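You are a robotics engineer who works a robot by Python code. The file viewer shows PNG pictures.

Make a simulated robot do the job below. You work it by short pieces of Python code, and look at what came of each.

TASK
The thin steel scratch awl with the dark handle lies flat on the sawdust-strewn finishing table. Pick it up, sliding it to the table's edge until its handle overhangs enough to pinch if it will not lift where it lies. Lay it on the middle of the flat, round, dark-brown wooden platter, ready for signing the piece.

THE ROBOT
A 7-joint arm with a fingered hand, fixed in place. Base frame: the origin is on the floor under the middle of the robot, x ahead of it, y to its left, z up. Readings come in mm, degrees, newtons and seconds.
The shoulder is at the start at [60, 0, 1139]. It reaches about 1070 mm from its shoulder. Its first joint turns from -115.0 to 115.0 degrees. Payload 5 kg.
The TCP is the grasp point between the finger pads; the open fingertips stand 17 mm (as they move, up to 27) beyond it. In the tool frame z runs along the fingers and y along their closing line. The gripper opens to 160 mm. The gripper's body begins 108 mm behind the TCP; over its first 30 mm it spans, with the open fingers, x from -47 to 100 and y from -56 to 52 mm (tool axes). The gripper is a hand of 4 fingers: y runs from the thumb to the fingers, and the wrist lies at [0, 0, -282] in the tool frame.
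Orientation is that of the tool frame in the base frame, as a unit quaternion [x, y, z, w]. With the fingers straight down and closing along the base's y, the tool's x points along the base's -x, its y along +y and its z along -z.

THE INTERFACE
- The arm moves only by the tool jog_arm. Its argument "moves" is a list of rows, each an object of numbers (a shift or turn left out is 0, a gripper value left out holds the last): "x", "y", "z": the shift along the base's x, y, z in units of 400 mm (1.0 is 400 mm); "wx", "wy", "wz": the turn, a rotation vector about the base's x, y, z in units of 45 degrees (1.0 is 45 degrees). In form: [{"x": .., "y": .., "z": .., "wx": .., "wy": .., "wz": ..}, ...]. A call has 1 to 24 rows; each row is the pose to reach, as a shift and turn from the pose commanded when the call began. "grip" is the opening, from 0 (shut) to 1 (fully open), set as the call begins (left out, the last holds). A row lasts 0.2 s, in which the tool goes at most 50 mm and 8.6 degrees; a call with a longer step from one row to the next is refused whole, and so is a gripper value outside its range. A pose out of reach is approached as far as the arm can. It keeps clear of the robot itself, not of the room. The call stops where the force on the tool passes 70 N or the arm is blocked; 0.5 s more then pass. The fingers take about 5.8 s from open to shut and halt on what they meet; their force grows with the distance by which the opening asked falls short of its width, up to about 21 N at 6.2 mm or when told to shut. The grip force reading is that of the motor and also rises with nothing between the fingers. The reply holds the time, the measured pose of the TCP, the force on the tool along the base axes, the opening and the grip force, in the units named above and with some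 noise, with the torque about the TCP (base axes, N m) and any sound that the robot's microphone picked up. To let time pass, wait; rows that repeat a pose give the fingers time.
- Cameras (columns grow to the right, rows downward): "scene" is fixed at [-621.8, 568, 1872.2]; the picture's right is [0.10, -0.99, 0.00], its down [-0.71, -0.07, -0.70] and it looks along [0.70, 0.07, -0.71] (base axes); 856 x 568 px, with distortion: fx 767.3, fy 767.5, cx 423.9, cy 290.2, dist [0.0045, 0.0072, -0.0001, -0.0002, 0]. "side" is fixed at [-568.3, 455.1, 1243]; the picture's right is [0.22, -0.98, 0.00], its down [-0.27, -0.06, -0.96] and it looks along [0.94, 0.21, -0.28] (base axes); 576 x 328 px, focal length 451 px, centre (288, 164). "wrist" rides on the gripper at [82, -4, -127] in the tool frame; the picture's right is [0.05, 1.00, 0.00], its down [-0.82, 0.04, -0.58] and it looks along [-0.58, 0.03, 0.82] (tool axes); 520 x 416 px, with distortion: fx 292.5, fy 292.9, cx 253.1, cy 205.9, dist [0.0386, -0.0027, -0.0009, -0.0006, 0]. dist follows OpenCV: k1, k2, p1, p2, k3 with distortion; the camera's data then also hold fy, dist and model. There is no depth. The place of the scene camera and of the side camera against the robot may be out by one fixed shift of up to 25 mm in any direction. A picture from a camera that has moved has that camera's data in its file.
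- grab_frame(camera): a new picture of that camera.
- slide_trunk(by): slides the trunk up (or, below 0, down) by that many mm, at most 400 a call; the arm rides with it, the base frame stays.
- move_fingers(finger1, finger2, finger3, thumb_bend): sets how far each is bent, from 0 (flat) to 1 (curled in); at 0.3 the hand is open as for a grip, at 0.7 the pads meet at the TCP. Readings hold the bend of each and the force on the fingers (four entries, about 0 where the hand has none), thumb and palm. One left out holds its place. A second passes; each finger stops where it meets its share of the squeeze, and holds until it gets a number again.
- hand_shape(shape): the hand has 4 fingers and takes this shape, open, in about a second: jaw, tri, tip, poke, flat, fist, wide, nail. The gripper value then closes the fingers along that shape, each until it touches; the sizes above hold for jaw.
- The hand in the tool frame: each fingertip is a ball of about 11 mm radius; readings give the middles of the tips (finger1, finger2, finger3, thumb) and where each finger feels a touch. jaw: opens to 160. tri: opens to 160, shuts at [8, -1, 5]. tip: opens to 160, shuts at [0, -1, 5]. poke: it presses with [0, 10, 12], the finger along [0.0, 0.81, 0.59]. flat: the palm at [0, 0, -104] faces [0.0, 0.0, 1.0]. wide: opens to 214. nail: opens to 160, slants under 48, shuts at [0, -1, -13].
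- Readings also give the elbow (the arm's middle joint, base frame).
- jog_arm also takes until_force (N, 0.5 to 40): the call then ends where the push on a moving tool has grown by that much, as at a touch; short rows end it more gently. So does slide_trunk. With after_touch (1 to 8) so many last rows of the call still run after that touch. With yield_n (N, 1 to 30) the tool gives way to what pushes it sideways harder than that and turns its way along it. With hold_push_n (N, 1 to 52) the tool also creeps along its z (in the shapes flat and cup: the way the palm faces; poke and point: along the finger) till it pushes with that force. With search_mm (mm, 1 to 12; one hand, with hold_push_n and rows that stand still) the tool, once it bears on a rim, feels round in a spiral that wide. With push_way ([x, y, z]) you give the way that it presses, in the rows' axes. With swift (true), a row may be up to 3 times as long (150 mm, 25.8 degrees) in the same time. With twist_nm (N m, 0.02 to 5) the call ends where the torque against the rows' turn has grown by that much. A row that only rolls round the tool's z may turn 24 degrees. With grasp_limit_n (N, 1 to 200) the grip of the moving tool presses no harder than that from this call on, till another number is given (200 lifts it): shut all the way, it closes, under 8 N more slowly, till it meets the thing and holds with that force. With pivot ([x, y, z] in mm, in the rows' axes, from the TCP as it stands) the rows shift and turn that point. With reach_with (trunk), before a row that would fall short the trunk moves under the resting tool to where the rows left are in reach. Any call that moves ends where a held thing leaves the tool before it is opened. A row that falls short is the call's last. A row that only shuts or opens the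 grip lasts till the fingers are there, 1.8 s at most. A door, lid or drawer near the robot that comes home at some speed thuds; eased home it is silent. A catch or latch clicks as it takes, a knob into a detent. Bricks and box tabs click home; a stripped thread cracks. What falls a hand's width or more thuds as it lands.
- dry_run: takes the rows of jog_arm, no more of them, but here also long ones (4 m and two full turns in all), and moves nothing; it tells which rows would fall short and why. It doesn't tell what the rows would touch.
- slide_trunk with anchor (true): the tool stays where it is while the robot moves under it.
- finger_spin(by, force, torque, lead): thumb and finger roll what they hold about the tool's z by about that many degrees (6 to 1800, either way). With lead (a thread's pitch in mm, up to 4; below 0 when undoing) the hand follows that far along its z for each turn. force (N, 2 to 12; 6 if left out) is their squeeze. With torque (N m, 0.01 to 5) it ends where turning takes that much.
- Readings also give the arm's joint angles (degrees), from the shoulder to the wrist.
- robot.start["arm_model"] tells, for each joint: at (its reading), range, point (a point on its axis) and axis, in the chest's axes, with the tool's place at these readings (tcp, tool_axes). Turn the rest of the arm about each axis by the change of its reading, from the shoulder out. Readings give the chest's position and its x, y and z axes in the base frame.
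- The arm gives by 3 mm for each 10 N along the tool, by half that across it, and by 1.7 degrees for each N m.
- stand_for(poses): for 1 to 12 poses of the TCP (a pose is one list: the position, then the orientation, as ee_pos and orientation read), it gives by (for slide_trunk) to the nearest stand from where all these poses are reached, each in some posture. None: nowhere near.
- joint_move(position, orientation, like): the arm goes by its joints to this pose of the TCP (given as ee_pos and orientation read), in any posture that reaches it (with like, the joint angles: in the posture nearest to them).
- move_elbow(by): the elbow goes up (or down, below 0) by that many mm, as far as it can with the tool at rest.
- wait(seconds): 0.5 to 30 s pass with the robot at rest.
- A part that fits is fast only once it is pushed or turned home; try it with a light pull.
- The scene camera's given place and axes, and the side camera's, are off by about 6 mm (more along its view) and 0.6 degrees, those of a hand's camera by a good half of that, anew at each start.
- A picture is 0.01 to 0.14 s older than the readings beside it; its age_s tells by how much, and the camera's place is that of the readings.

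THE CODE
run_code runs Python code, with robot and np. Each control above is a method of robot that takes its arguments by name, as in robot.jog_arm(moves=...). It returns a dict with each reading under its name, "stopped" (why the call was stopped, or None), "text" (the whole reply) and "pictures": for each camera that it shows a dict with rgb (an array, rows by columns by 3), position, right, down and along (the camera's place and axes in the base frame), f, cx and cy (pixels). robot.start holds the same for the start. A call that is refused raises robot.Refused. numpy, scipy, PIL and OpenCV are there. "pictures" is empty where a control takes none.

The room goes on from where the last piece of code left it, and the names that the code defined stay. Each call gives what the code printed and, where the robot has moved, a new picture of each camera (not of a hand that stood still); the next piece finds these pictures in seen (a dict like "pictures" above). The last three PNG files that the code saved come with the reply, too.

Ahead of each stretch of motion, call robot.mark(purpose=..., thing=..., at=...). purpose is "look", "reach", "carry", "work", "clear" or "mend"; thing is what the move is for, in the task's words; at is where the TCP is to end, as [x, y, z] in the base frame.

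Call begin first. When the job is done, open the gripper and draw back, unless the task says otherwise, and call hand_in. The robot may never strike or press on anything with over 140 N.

Request:
begin()

```text
The code runs in /workdir/runs/start0.
clock: 0.0
ee_pos: [-92.0, 514.6, 1150.7]
orientation: [0.0, 1.0, 0.001, 0.0]
force: [-0.3, -0.2, 1.3]
wrist_torque: [-0.02, 0.03, -0.02]
opening: 159.7
finger_force: 0.0
shape: jaw
bend: [0.3, 0.3, 0.3, 0.3]
finger forces: [0.0, 0.0, 0.0, 0.0, 0.0, 0.0]
fingertips: [[30.2, 89.6, 6.9], [0.0, 89.4, 6.9], [-30.2, 89.7, 6.3], [0.9, -92.3, 4.3]]
joint angles: [-85.9, 17.8, 26.0, 89.0, -34.3, 89.3, -3.3]
elbow: [55.6, 154.0, 1496.9]
trunk travel left (down, up): [-748.0, 242.0]
chest position: [0.6, -0.7, 1139.5]
chest axes: [[1.0, 0.0, 0.0], [0.0, 1.0, -0.0002], [0.0, 0.0002, 1.0]]
at 0 s; pictures: scene, wrist, side
```

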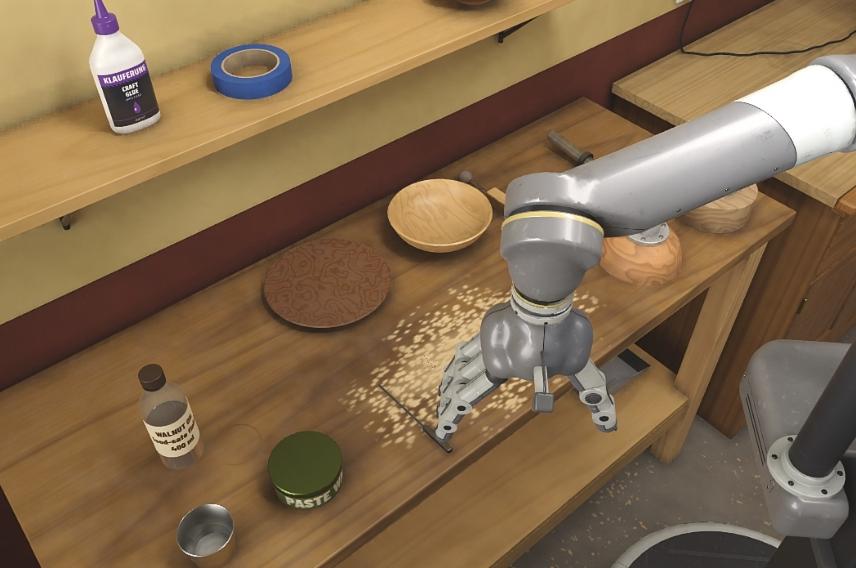

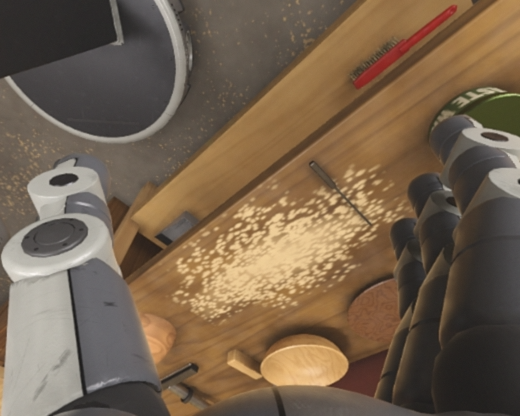

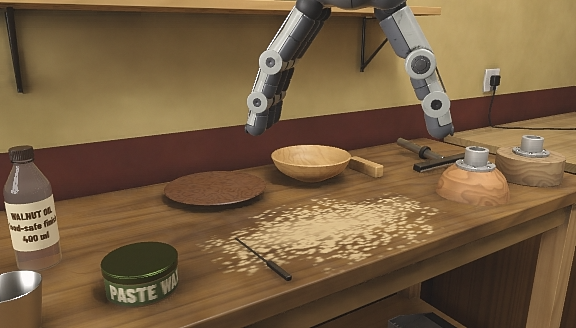

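```python
import cv2
from PIL import Image
S=robot.start
print(S.keys())
for k,p in S['pictures'].items():
    print(k,{a:(b if a!='rgb' else b.shape) for a,b in p.items()})
print(S['arm_model'])
def crop(p,box,s,name):
    im=Image.fromarray(np.asarray(p['rgb']).astype(np.uint8)).crop(box)
    im=im.resize((im.width*s,im.height*s),Image.BICUBIC); im.save(name)
P=S['pictures']
crop(P['scene'],(360,365,480,475),8,'a.png')
crop(P['wrist'],(290,140,390,240),9,'b.png')
crop(P['side'],(215,220,315,300),9,'c.png')
```

```text
dict_keys(['stopped', 'text', 'clock', 'ee_pos', 'orientation', 'force', 'wrist_torque', 'opening', 'finger_force', 'shape', 'bend', 'finger forces', 'fingertips', 'joint angles', 'elbow', 'trunk travel left (down, up)', 'chest position', 'chest axes', 'pictures', 'arm_model'])
scene {'position': array([-621.8,  568. , 1872.2]), 'right': array([ 0.1044, -0.9945,  0.    ]), 'down': array([-0.7083, -0.0743, -0.702 ]), 'along': array([ 0.6982,  0.0733, -0.7121]), 'f': 767.3, 'cx': 423.9, 'cy': 290.2, 'fy': 767.5, 'dist': array([ 0.0045,  0.0072, -0.0001, -0.0002,  0.    ]), 'model': 'radial', 'age_s': 0.079, 'rgb': (568, 856, 3)}
wrist {'position': array([-175.4,  512. , 1278.2]), 'right': array([-0.0518,  0.9987,  0.0017]), 'down': array([0.815 , 0.0413, 0.5779]), 'along': array([ 0.5772,  0.0313, -0.816 ]), 'f': 292.5, 'cx': 253.1, 'cy': 205.9, 'fy': 292.9, 'dist': array([ 0.0386, -0.0027, -0.0009, -0.0006,  0.    ]), 'model': 'radial', 'age_s': 0.025, 'rgb': (416, 520, 3)}
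side {'position': array([-568.3,  455.1, 1243. ]), 'right': array([ 0.2183, -0.9759,  0.    ]), 'down': array([-0.2749, -0.0615, -0.9595]), 'along': array([ 0.9364,  0.2095, -0.2817]), 'f': 450.6, 'cx': 288.0, 'cy': 164.0, 'age_s': 0.084, 'rgb': (328, 576, 3)}
{'at': [-85.93, 17.84, 25.99, 89.0, -34.32, 89.33, -3.35], 'range': [[-112.0, 112.0], [-18.0, 155.0], [-147.0, 147.0], [2.0, 147.0], [-164.0, 164.0], [-164.0, 164.0], [-172.0, 172.0]], 'point': [[60.0, -0.2, -99.9], [60.0, -0.3, 0.1], [62.5, 35.2, 110.6], [53.6, 152.8, 357.5], [7.4, 276.2, 362.8], [-93.1, 514.1, 293.7], [-93.1, 514.2, 223.7]], 'axis': [[0.0, 0.0002, -1.0], [-0.9975, 0.071, 0.0], [0.0218, 0.3053, 0.952], [-0.9262, -0.3523, 0.1342], [-0.376, 0.8898, -0.2585], [-0.8642, 0.0516, -0.5005], [0.0004, 0.0007, -1.0]], 'slides': [False, False, False, False, False, False, False], 'tcp': [-93.0, 514.3, 12.0], 'tool_axes': [[-1.0, 0.0008, -0.0004], [0.0008, 1.0, 0.0007], [0.0004, 0.0007, -1.0]]}
at 0 s; pictures: a.png, b.png, c.png
```

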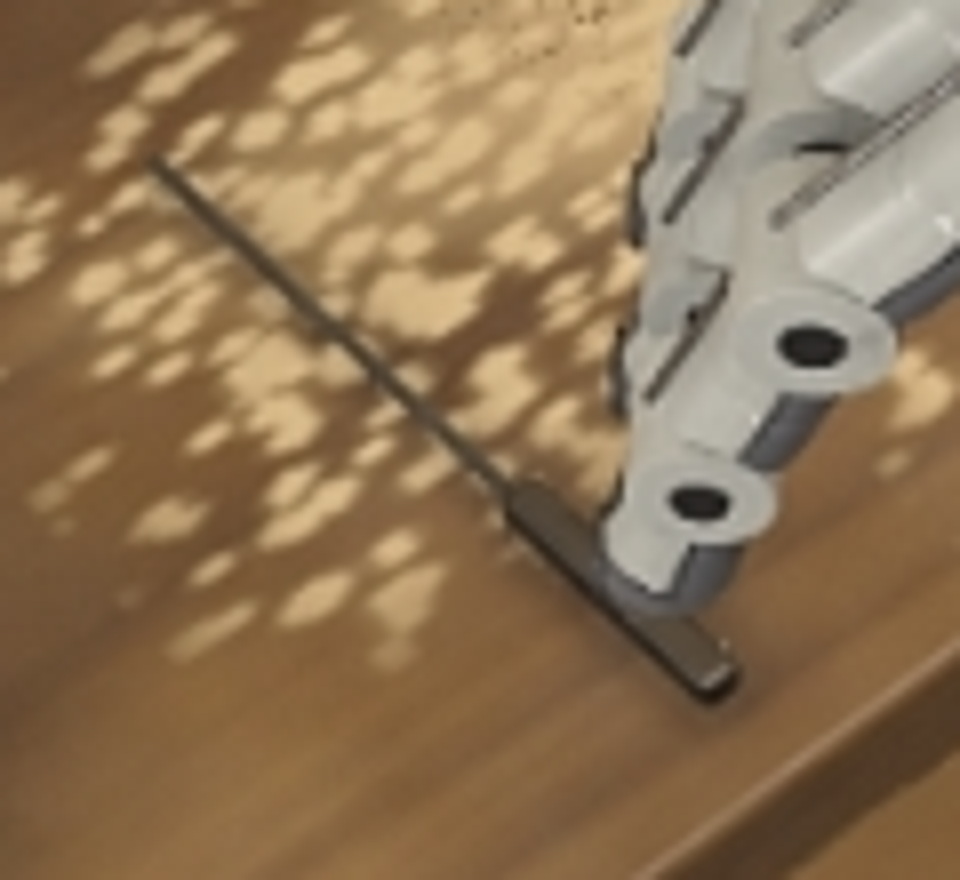

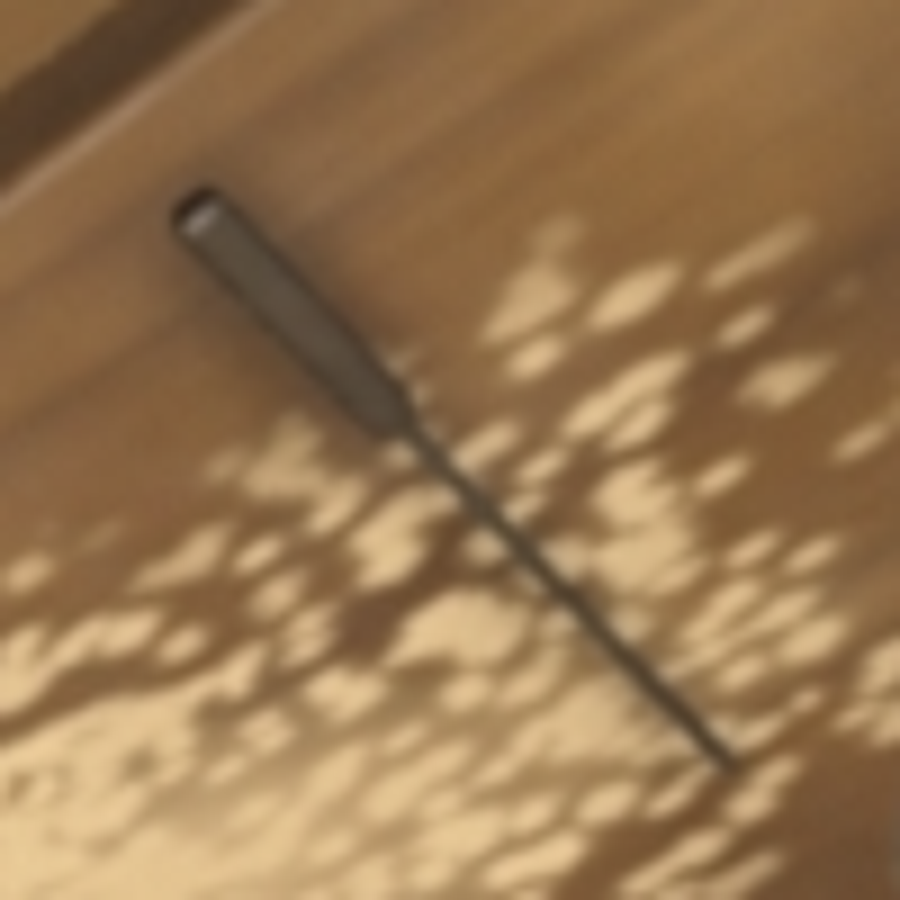

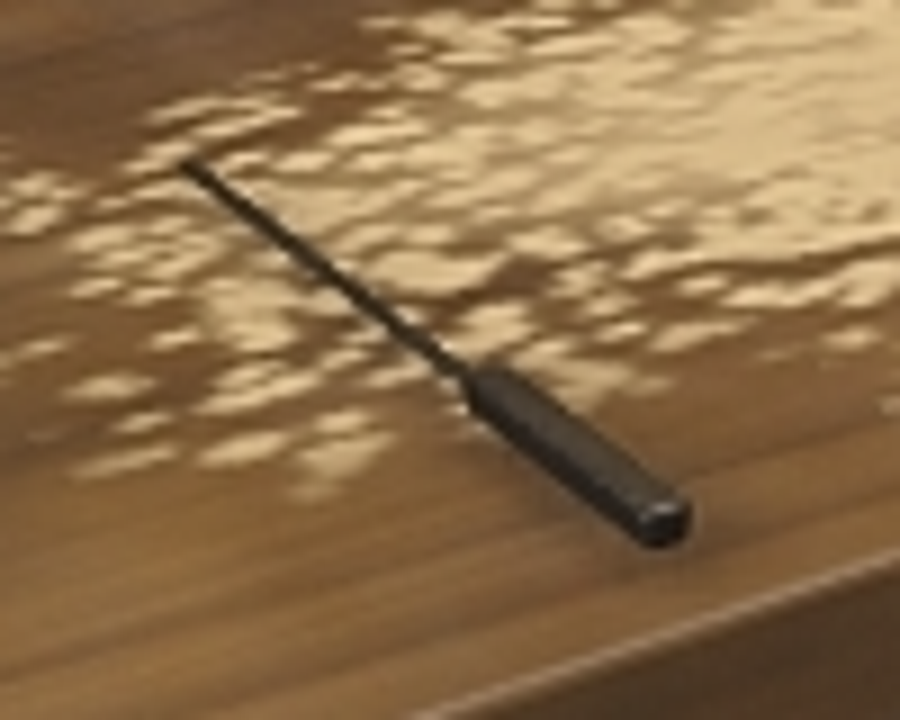

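```python
def ray(p,u,v):
    K=np.array([[p['f'],0,p['cx']],[0,p.get('fy',p['f']),p['cy']],[0,0,1.]])
    d=np.array(p.get('dist',np.zeros(5)),float)
    x,y=cv2.undistortPoints(np.array([[[u,v]]],float),K,d)[0,0]
    r=x*np.array(p['right'])+y*np.array(p['down'])+np.array(p['along'])
    return np.array(p['position'],float),r/np.linalg.norm(r)
def proj(p,X):
    K=np.array([[p['f'],0,p['cx']],[0,p.get('fy',p['f']),p['cy']],[0,0,1.]])
    d=np.array(p.get('dist',np.zeros(5)),float)
    X=np.atleast_2d(np.array(X,float))-p['position']
    C=np.stack([X@p['right'],X@p['down'],X@p['along']],1)
    return cv2.projectPoints(C,np.zeros(3),np.zeros(3),K,d)[0][:,0]
def tri(rs):
    A=np.zeros((3,3));b=np.zeros(3)
    for o,d in rs:
        M=np.eye(3)-np.outer(d,d);A+=M;b+=M@o
    X=np.linalg.solve(A,b)
    return X,[round(float(np.linalg.norm(np.cross(X-o,d))),1) for o,d in rs]
def onz(p,u,v,z):
    o,d=ray(p,u,v);return o+d*(z-o[2])/d[2]
np.set_printoptions(precision=1,suppress=True)
pts={'tip':{'scene':(360+150/8,365+160/8),'wrist':(290+735/9,140+770/9),'side':(215+183/9,220+160/9)},
'neck':{'scene':(360+514/8,365+497/8),'wrist':(290+402/9,140+422/9),'side':(215+472/9,220+381/9)},
'end':{'scene':(360+716/8,365+677/8),'wrist':(290+200/9,140+218/9),'side':(215+663/9,220+510/9)}}
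for n,d in pts.items():
    print(n,tri([ray(P[c],*d[c]) for c in d]))
    for a,b in [('scene','side'),('wrist','side'),('scene','wrist')]:
        print('   ',a,b,tri([ray(P[c],*d[c]) for c in (a,b)]))
crop(P['scene'],(250,220,410,345),6,'a.png')
crop(P['side'],(150,155,280,220),8,'b.png')
crop(P['wrist'],(0,0,520,416),2,'c.png')
```

```text
tip (array([120.6, 715.8, 896.2]), [3.8, 9.6, 11.2])
    scene side (array([126.2, 713.4, 888.5]), [6.5, 6.5])
    wrist side (array([122.6, 714.9, 896.5]), [10.3, 10.3])
    scene wrist (array([105.8, 714.9, 915.8]), [3.0, 3.0])
neck (array([ 50. , 637.7, 894.5]), [3.3, 11.5, 10.9])
    scene side (array([ 52.2, 633. , 889.2]), [5.5, 5.5])
    wrist side (array([ 54.8, 639. , 892.3]), [11.0, 11.0])
    scene wrist (array([ 30.2, 636.6, 925.6]), [4.7, 4.7])
end (array([ 14.7, 596.4, 893.6]), [3.3, 12.5, 11.8])
    scene side (array([ 15.8, 590.7, 889.8]), [6.0, 6.0])
    wrist side (array([ 18.7, 597.4, 891.9]), [12.0, 12.0])
    scene wrist (array([ -3.2, 598. , 924.5]), [5.7, 5.7])
at 0 s; pictures: a.png, b.png, c.png
```

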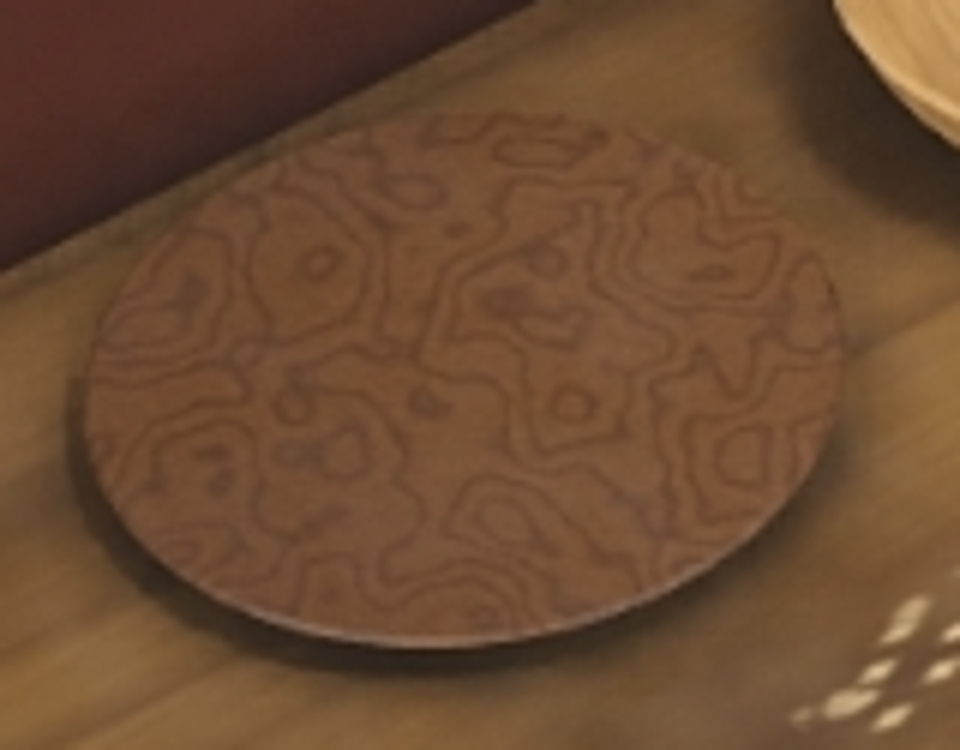

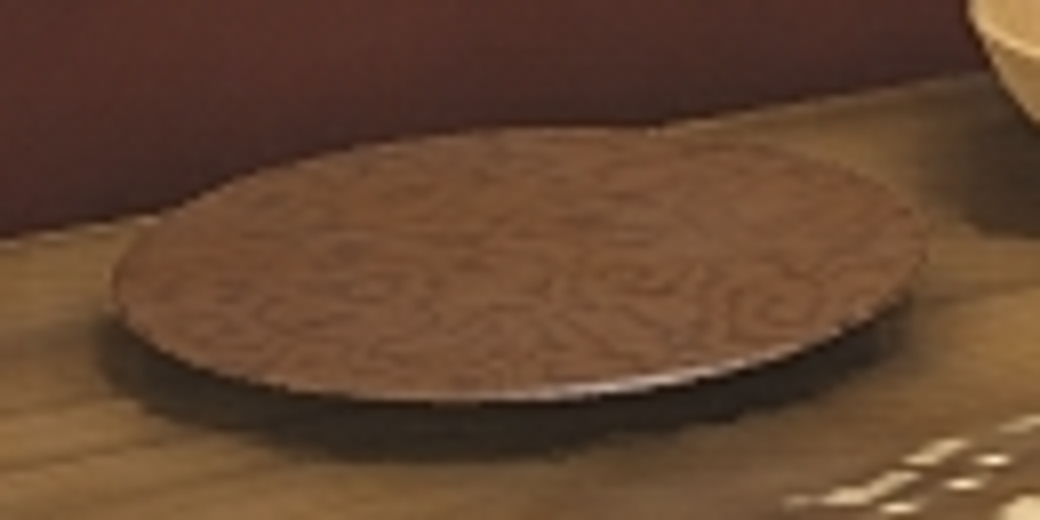

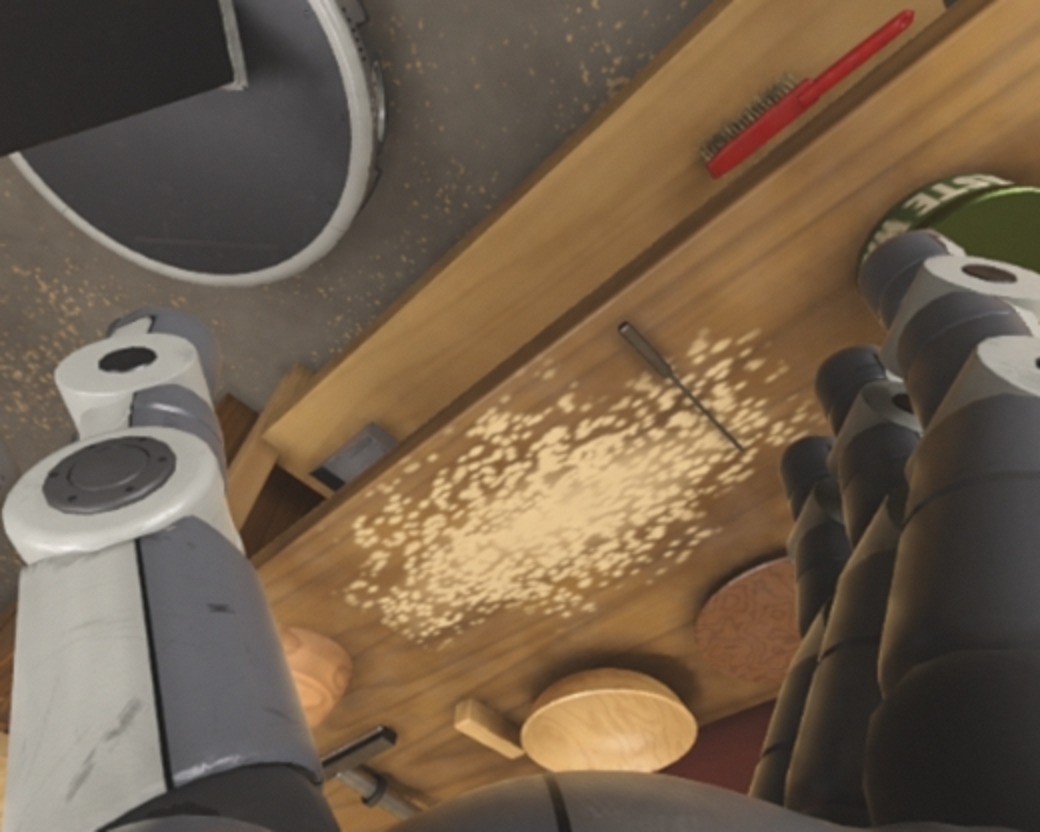

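```python
from scipy.optimize import least_squares
sc=[(85,410),(105,310),(170,222),(280,157),(400,120),(500,112),(620,127),(740,180),(820,265),(846,360),(815,470),(740,560),(600,628),(450,648),(300,628),(180,570),(110,490)]
sd=[(110,285),(160,217),(300,160),(520,127),(700,135),(850,175),(930,240),(880,310),(700,378),(480,402),(300,390),(160,342)]
sc=[(250+u/6,220+v/6) for u,v in sc]; sd=[(150+u/8,155+v/8) for u,v in sd]
def circ(Q):
    Q=np.array(Q)[:,:2]
    A=np.c_[2*Q,np.ones(len(Q))];s=np.linalg.lstsq(A,(Q**2).sum(1),rcond=None)[0]
    r=np.sqrt(s[2]+s[0]**2+s[1]**2);return s[:2],round(r,1),round(np.std(np.linalg.norm(Q-s[:2],axis=1)),2)
for z in (890,900,910,920,930):
    print(z,circ([onz(P['scene'],u,v,z) for u,v in sc]),circ([onz(P['side'],u,v,z) for u,v in sd]))
crop(P['scene'],(0,0,640,300),2,'a.png')
crop(P['side'],(0,0,576,170),3,'b.png')
crop(P['scene'],(420,280,640,460),5,'c.png')
from scipy.spatial.transform import Rotation as Rot
R=Rot.from_quat(S['orientation']).as_matrix()
T=np.array(S['ee_pos'])+np.array(S['fingertips'])@R.T
print(T)
for c in P: print(c,proj(P[c],T))
```

```text
890 (array([346.9, 845. ]), np.float64(115.3), np.float64(1.23)) (array([384.3, 845. ]), np.float64(121.0), np.float64(2.14))
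900 (array([337. , 842.2]), np.float64(114.2), np.float64(1.22)) (array([357.3, 833.9]), np.float64(117.5), np.float64(2.08))
910 (array([327.1, 839.4]), np.float64(113.0), np.float64(1.21)) (array([330.4, 822.9]), np.float64(114.1), np.float64(2.02))
920 (array([317.3, 836.6]), np.float64(111.8), np.float64(1.2)) (array([303.4, 811.8]), np.float64(110.7), np.float64(1.96))
930 (array([307.4, 833.8]), np.float64(110.6), np.float64(1.18)) (array([276.4, 800.8]), np.float64(107.3), np.float64(1.9))
[[-122.2  604.2 1144. ]
 [ -92.   604.  1144. ]
 [ -61.8  604.3 1144.6]
 [ -92.9  422.3 1146.2]]
scene [[438.1 426.6]
 [440.7 405. ]
 [442.7 384. ]
 [599.3 418.1]]
wrist [[438.  142.6]
 [413.9 195.1]
 [396.1 237.8]
 [ 69.8 181. ]]
side [[242.5 129.2]
 [251.1 123.8]
 [258.4 118.4]
 [419.4 129.3]]
at 0 s; pictures: a.png, b.png, c.png
```

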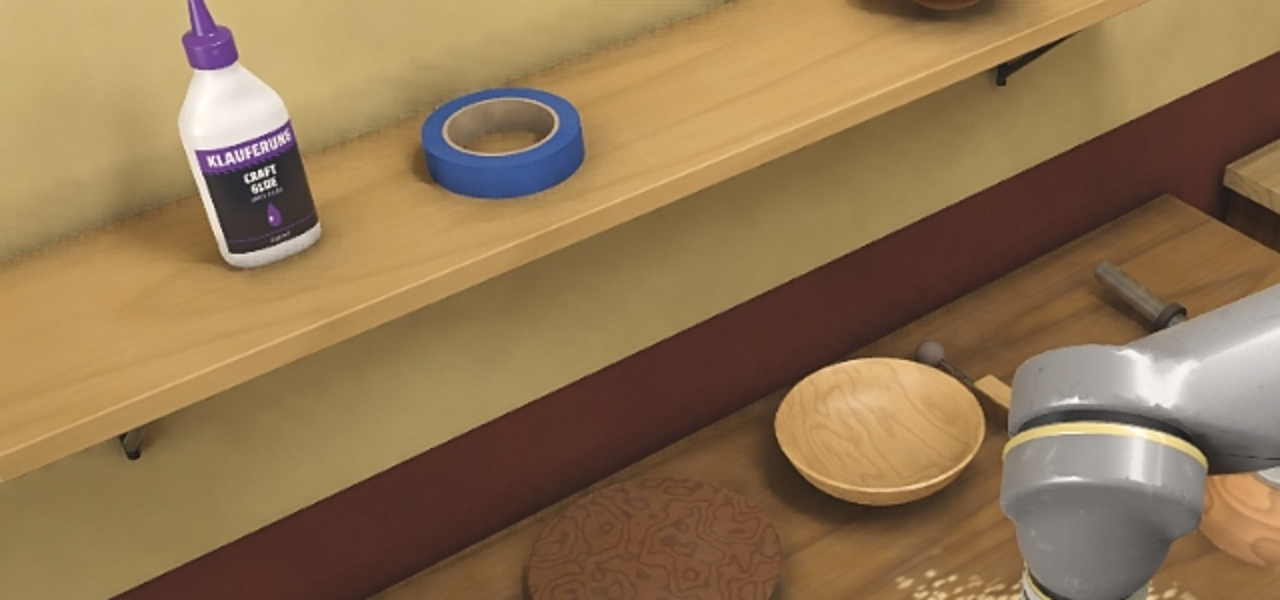

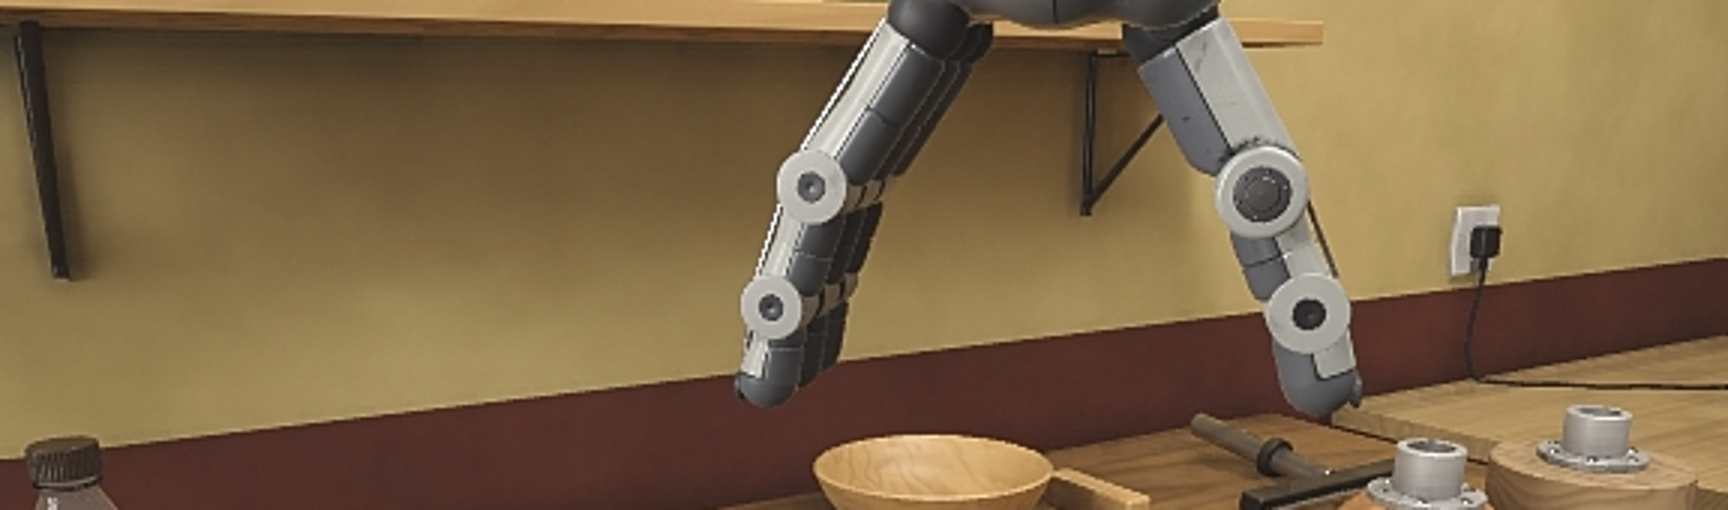

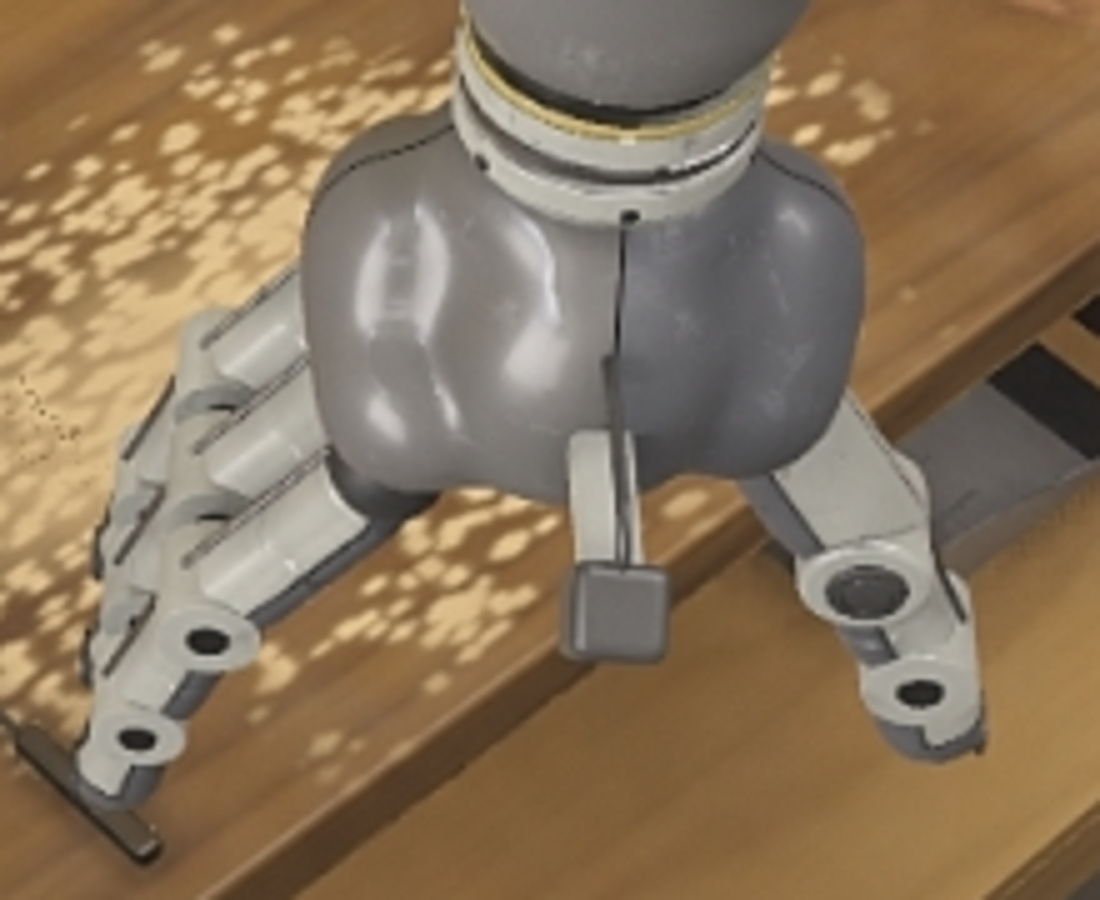

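```python
def adj(p,dt,dr):
    q=dict(p);Rm=Rot.from_rotvec(np.radians(dr)).as_matrix()
    q['position']=p['position']+dt
    for k in('right','down','along'):q[k]=Rm@p[k]
    return q
pts['s1']={'scene':(360+422/8,365+300/8),'wrist':(290+462/9,140+637/9),'side':(215+432/9,220+270/9)}
pts['s2']={'scene':(360+316/8,365+598/8),'wrist':(290+635/9,140+296/9),'side':(215+245/9,220+450/9)}
pts['s3']={'scene':(360+394/8,365+548/8),'wrist':(290+535/9,140+360/9),'side':(215+342/9,220+420/9)}
known=[('scene',T[0],(443,434)),('scene',T[3],(607,424.4)),('side',T[0],(255.7,125)),('side',T[3],(440,127.5))]
names=list(pts)
X0=np.array([tri([ray(P[c],*pts[n][c]) for c in pts[n]])[0] for n in names])
def cams(x):
    return {'scene':adj(P['scene'],x[0:3]+x[3:6],x[6:9]),'side':adj(P['side'],x[0:3]+x[9:12],x[12:15]),'wrist':adj(P['wrist'],x[15:18],x[18:21])}
def res(x):
    C=cams(x);X=x[21:].reshape(-1,3);r=[]
    for i,n in enumerate(names):
        for c in pts[n]: r+=list((proj(C[c],X[i])[0]-pts[n][c])/0.6)
    for c,Y,uv in known: r+=list((proj(C[c],Y)[0]-uv)/1.5)
    r+=list(x[0:3]/14)+list(x[3:6]/5)+list(x[6:9]/.45)+list(x[9:12]/5)+list(x[12:15]/.45)+list(x[15:18]/2.5)+list(x[18:21]/.25)
    r+=[(X[3,2]-X[4,2])/.3,(X[3,2]-X[5,2])/.3]
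    return np.array(r)
o=least_squares(res,np.r_[np.zeros(21),X0.ravel()])
print(o.cost,o.x[:21]);print(dict(zip(names,o.x[21:].reshape(-1,3))))
C=cams(o.x)
for z in (900,910,920,930):
    print(z,circ([onz(C['scene'],u,v,z) for u,v in sc]),circ([onz(C['side'],u,v,z) for u,v in sd]))
# shelf lower front edge
def plane(p,a,b):
    o1,d1=ray(p,*a);_,d2=ray(p,*b);n=np.cross(d1,d2);return n/np.linalg.norm(n),o1
n,o1=plane(C['side'],(0,22/3),(1322/3,44/3))
for uv in [(0,241),(280,123),(570,2)]:
    oo,d=ray(C['scene'],*uv);print('shelf',oo+d*((o1-oo)@n)/(d@n))
zt=o.x[21:].reshape(-1,3)[3,2]
for uv in [(440,474),(480,445),(795,211),(585,97),(0,392),(200,290)]: print('table',onz(C['scene'],*uv,zt))
```

```text
6.641676284305423 [11.5 11.4 -4.9  0.3 -2.4  1.2  0.   0.1 -0.2  1.1  3.8 -1.8  0.1 -0.1
  0.4  1.  -3.9 -0.9 -0.3 -0.  -0.1]
{'tip': array([131.5, 724.7, 888.1]), 'neck': array([ 57.6, 645. , 889.4]), 'end': array([ 20.4, 603.2, 890.8]), 's1': array([105.5, 667.3, 884.5]), 's2': array([ 34.3, 679.9, 884.5]), 's3': array([ 47.2, 666.5, 884.5])}
900 (array([344.6, 846.8]), np.float64(113.6), np.float64(1.23)) (array([354. , 850.5]), np.float64(116.1), np.float64(2.25))
910 (array([334.7, 844. ]), np.float64(112.4), np.float64(1.21)) (array([327. , 839.2]), np.float64(112.6), np.float64(2.18))
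920 (array([324.9, 841.2]), np.float64(111.2), np.float64(1.2)) (array([299.9, 827.9]), np.float64(109.2), np.float64(2.12))
930 (array([315. , 838.4]), np.float64(110.1), np.float64(1.19)) (array([272.9, 816.6]), np.float64(105.7), np.float64(2.05))
shelf [   3.  1133.1 1273.5]
shelf [ 271.4  865.7 1276.3]
shelf [ 675.2  457.3 1280.5]
table [-17.6 613.9 884.5]
table [ 37.6 558.4 884.5]
table [648.6 -40.7 884.5]
table [1036.3  357.1  884.5]
table [  60.3 1322.2  884.5]
table [ 313.7 1075.8  884.5]
at 0 s; pictures: none, as the robot has not moved
```

```python
from PIL import ImageDraw
W=np.array(S['ee_pos'])+R@[0,0,-282]
uv=proj(C['scene'],W)[0];dist=(W-C['scene']['position'])@C['scene']['along'];print(uv,dist)
box=(470,110,730,340);s=4
im=Image.fromarray(P['scene']['rgb']).crop(box);im=im.resize((im.width*s,im.height*s),Image.BICUBIC);d=ImageDraw.Draw(im)
c=(uv-box[:2])*s
for r in (2,40,50,60,70):
    rp=r*767/dist*s;d.ellipse([c[0]-rp,c[1]-rp,c[0]+rp,c[1]+rp],outline='red')
im.save('a.png')
# handle width
a=onz(C['wrist'],290+272/9,140+335/9,889);b=onz(C['wrist'],290+318/9,140+293/9,889);print(a,b,np.linalg.norm(a-b))
for uv in [(640,520),(688,503),(665,505),(665,548)]: print(onz(C['side'],215+uv[0]/9,220+uv[1]/9,890))
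```

```text
[556.1 224.4] 667.5346589121863
[ 42.1 619.7 889. ] [ 33.8 625.9 889. ] 10.351861785200295
[ 17.6 606.1 890. ]
[ 24.6 599.6 890. ]
[ 23.1 603.2 890. ]
[ 10.1 600.2 890. ]
at 0 s; pictures: a.png
```

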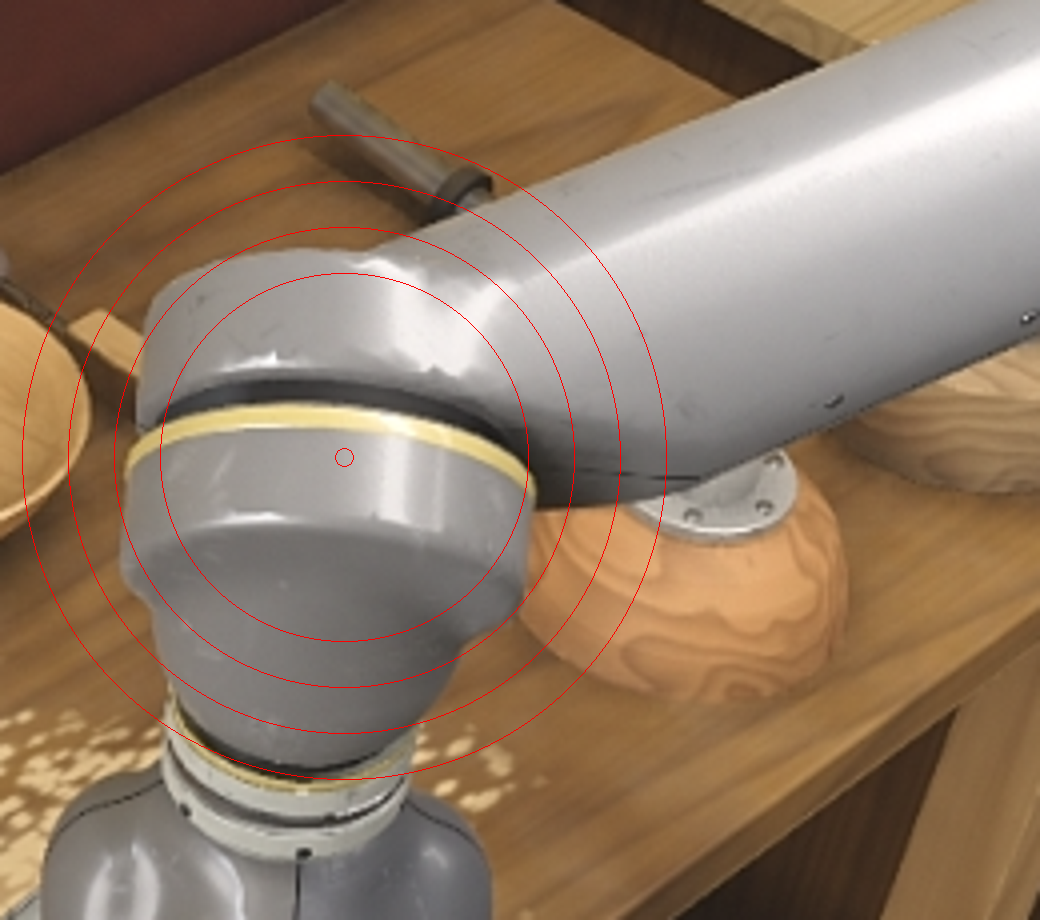

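```python
R0=Rot.from_quat([0,1,0,0])
def ori(yaw,tilt=0):
    # tilt>0: fingers point forward along the heading, wrist leans back
    return Rot.from_euler('z',yaw,degrees=True)*Rot.from_euler('y',-tilt,degrees=True)*R0
print(np.round(ori(47.6,15).as_matrix()*100))
G=np.array([48.2,633.6,885.])
for tilt in (0,8,12,14,16,18):
    pl=np.r_[np.array([337,844])-38*np.array([np.cos(np.radians(70)),np.sin(np.radians(70))]),910]
    r=robot.stand_for(poses=[list(map(float,np.r_[G,ori(47.6).as_quat()])),list(map(float,np.r_[pl,ori(70,tilt).as_quat()]))])
    print(tilt,r['text'])
```

```text
[[-65. -74.  17.]
 [-71.  67.  19.]
 [-26.   0. -97.]]
0 by: None
8 by: None
12 by: None
14 by: None
16 by: None
18 by: None
at 0 s; pictures: scene, wrist, side
```

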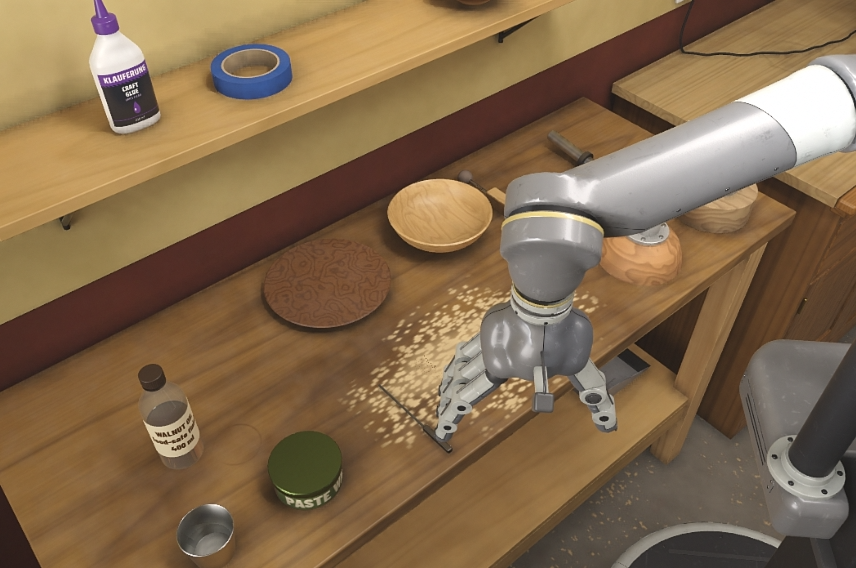

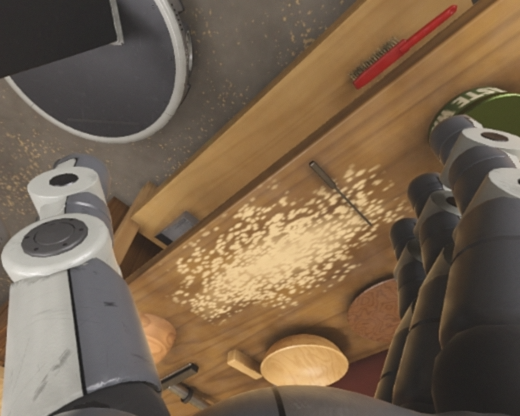

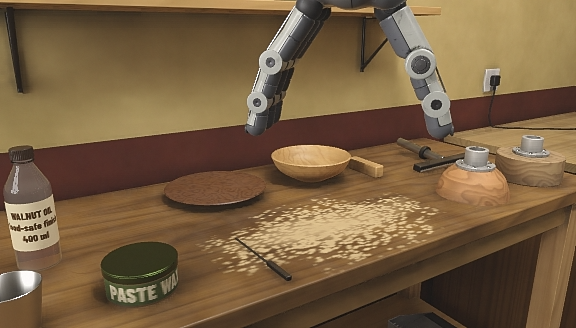

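```python
def sf(p,Rr): return robot.stand_for(poses=[list(map(float,np.r_[p,Rr.as_quat()]))])['text']
print('grasp',sf(G,ori(47.6)))
for tilt in (16,18,20,22,25,28,32,36,40,50):
    print(tilt,sf(pl,ori(70,tilt)))
def row(p,Rr,p0,Rr0):
    d=(np.array(p)-p0)/400;w=np.degrees((Rr*Rr0.inv()).as_rotvec())/45
    return dict(x=float(d[0]),y=float(d[1]),z=float(d[2]),wx=float(w[0]),wy=float(w[1]),wz=float(w[2]))
p0=np.array(S['ee_pos']);Rr0=Rot.from_quat(S['orientation'])
for tilt in (15,20,25):
    r=robot.dry_run(moves=[row(G+[0,0,60],ori(47.6),p0,Rr0),row(G,ori(47.6),p0,Rr0),row(G+[0,0,60],ori(47.6),p0,Rr0),row(pl+[0,0,30],ori(70,tilt),p0,Rr0),row(pl,ori(70,tilt),p0,Rr0)])
    print(tilt,r['text'])
```

```text
grasp by: 0.0
16 by: None
18 by: None
20 by: None
22 by: None
25 by: 0.0
28 by: 0.0
32 by: 0.0
36 by: 0.0
40 by: 0.0
50 by: 0.0
15 every row is in reach
fingertips at the last pose, as now bent (base frame): [[229.0, 814.0, 896.0], [239.0, 841.0, 903.0], [249.0, 868.0, 911.0], [410.0, 778.0, 907.0]]
20 every row is in reach
fingertips at the last pose, as now bent (base frame): [[230.0, 815.0, 893.0], [239.0, 841.0, 904.0], [249.0, 868.0, 914.0], [410.0, 778.0, 907.0]]
25 every row is in reach
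fingertips at the last pose, as now bent (base frame): [[230.0, 816.0, 891.0], [239.0, 842.0, 904.0], [249.0, 867.0, 917.0], [410.0, 778.0, 907.0]]
at 0 s; pictures: scene, wrist, side
```

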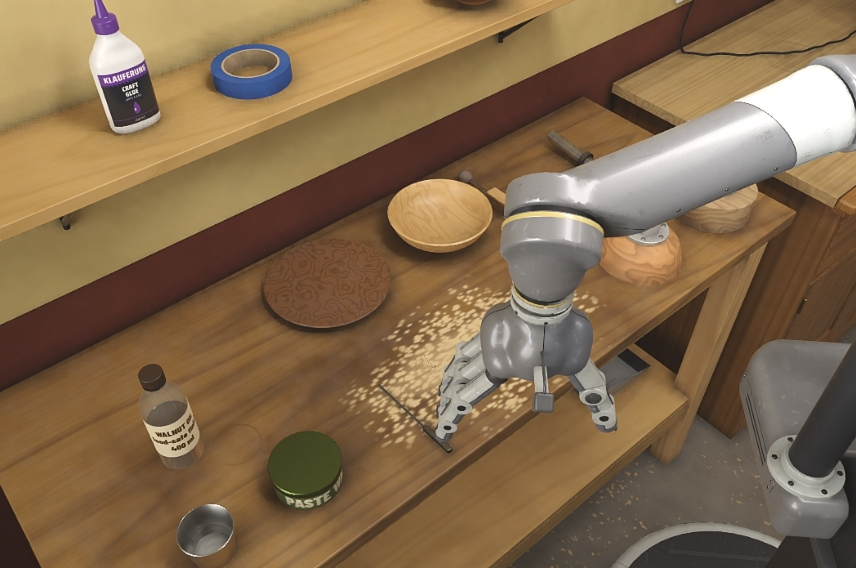

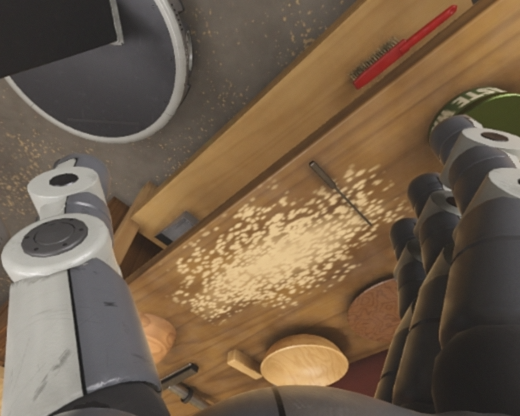

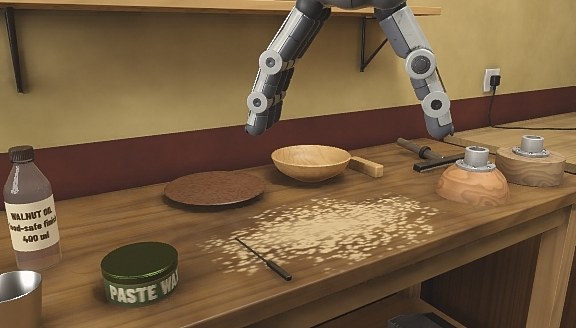

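```python
from scipy.spatial.transform import Slerp
cmd={'p':p0.copy(),'R':Rr0}
def ease(t): return t*t*(3-2*t)
def line(p,Rr,n,e=ease):
    sl=Slerp([0,1],Rot.concatenate([cmd['R'],Rr]))
    return [row(cmd['p']+(np.array(p)-cmd['p'])*e(i/n),sl(min(1,e(i/n))),cmd['p'],cmd['R']) for i in range(1,n+1)]
def go(p,Rr,n,e=ease,**kw):
    r=robot.jog_arm(moves=line(p,Rr,n,e),**kw)
    if r['stopped'] or 'hold_push_n' in kw: cmd['p']=np.array(r['ee_pos']);cmd['R']=Rot.from_quat(r['orientation'])
    else: cmd['p']=np.array(p,float);cmd['R']=Rr
    print(r['text']);return r
H=G+[0,0,55]
robot.mark(purpose='reach',thing='scratch awl',at=[float(v) for v in G])
r=robot.hand_shape(shape='nail');print(r['text'])
r1=go(H,ori(47.6,8),20,grip=22/160)
```

```text
clock: 0.9
ee_pos: [-92.0, 514.7, 1150.7]
orientation: [0.0, 1.0, 0.001, 0.0]
force: [-0.2, -0.2, -0.5]
wrist_torque: [-0.01, 0.04, 0.01]
opening: 159.7
finger_force: 0.0
shape: nail
bend: [0.02, 0.3, 0.02, 0.25]
finger forces: [0.0, 0.0, 0.1, 0.0, 0.0, 0.0]
fingertips: [[30.1, 124.1, -13.6], [0.0, 89.4, 6.9], [-29.9, 123.6, -14.4], [0.9, -93.4, 4.1]]
joint angles: [-85.9, 17.8, 26.0, 89.0, -34.3, 89.3, -3.3]
elbow: [55.6, 154.0, 1496.9]
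trunk travel left (down, up): [-748.0, 242.0]
chest position: [0.6, -0.7, 1139.5]
chest axes: [[1.0, 0.0, 0.0], [0.0, 1.0, -0.0002], [0.0, 0.0002, 1.0]]
clock: 5.4
ee_pos: [47.0, 634.1, 939.9]
orientation: [-0.4, 0.914, 0.026, 0.063]
force: [0.8, 0.7, 0.0]
wrist_torque: [-0.02, -0.03, 0.01]
opening: 21.7
finger_force: 0.0
shape: nail
bend: [0.01, 0.7, 0.01, 0.55]
finger forces: [0.0, 0.0, 0.1, 0.0, 0.0, 0.0]
fingertips: [[30.4, 124.2, -14.3], [-0.4, 21.0, -11.9], [-30.0, 125.0, -15.6], [-0.3, -24.3, -13.4]]
joint angles: [-75.7, 40.2, 25.8, 88.9, -45.2, 60.7, -40.8]
elbow: [110.9, 272.4, 1412.9]
joints allow a turn about the tool's z of: [200.0, -140.0]
trunk travel left (down, up): [-748.0, 242.0]
chest position: [0.7, -0.6, 1139.5]
chest axes: [[1.0, 0.0, -0.0001], [0.0, 1.0, -0.0004], [0.0001, 0.0004, 1.0]]
at 6 s; pictures: scene, wrist, side
```

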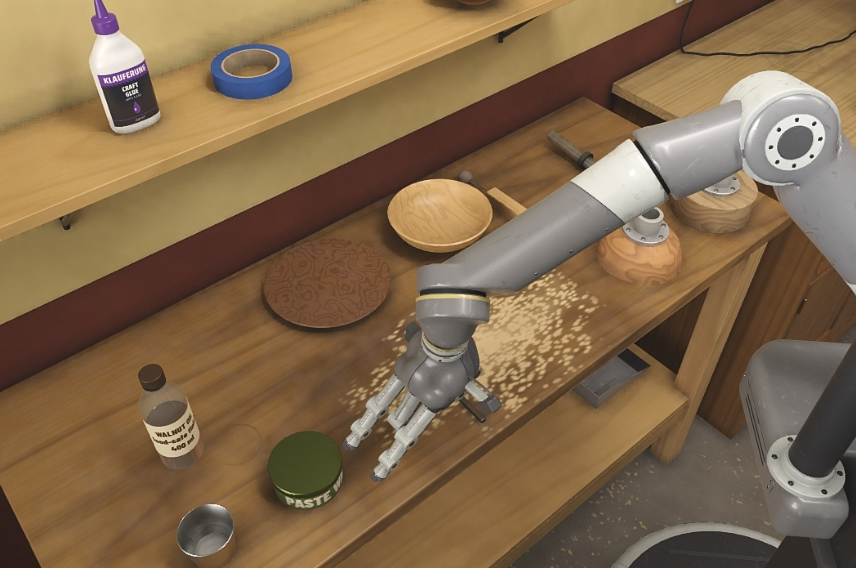

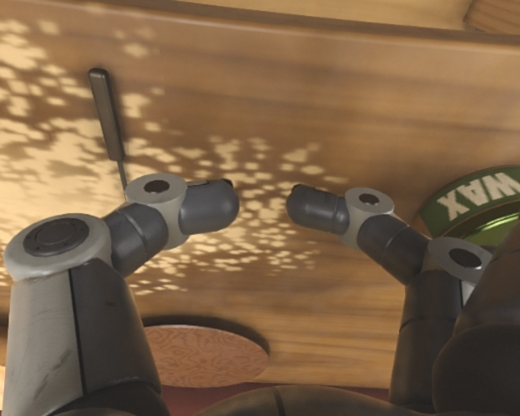

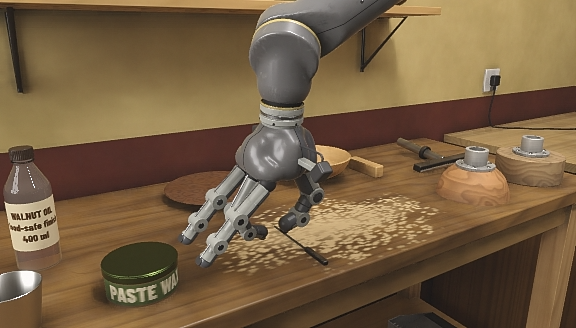

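```python
P1=dict(seen)
g={c:robot.grab_frame(camera=c)['pictures'][c] for c in ('wrist','scene','side')}
for c in g: 
    dd=np.abs(cv2.GaussianBlur(g[c]['rgb'].astype(np.float32),(5,5),0)-cv2.GaussianBlur(P1[c]['rgb'].astype(np.float32),(5,5),0))
    print(c,dd.mean(),dd.max())
P1=g
print({a:b for a,b in P1['wrist'].items() if a!='rgb'})
crop(P1['wrist'],(60,40,360,260),4,'a.png')
crop(P1['side'],(240,190,350,280),9,'b.png')
crop(P1['scene'],(430,360,520,440),9,'c.png')
```

```text
wrist 6.144377 15.7109375
scene 0.3484575 2.21875
side 0.34783402 2.0195312
{'position': array([ -16.8,  558.4, 1055.7]), 'right': array([-0.8,  0.6, -0. ]), 'down': array([0.5, 0.6, 0.7]), 'along': array([ 0.4,  0.5, -0.7]), 'f': 292.5, 'cx': 253.1, 'cy': 205.9, 'fy': 292.9, 'dist': array([ 0., -0., -0., -0.,  0.]), 'model': 'radial', 'age_s': 0.051}
at 6 s; pictures: a.png, b.png, c.png
```

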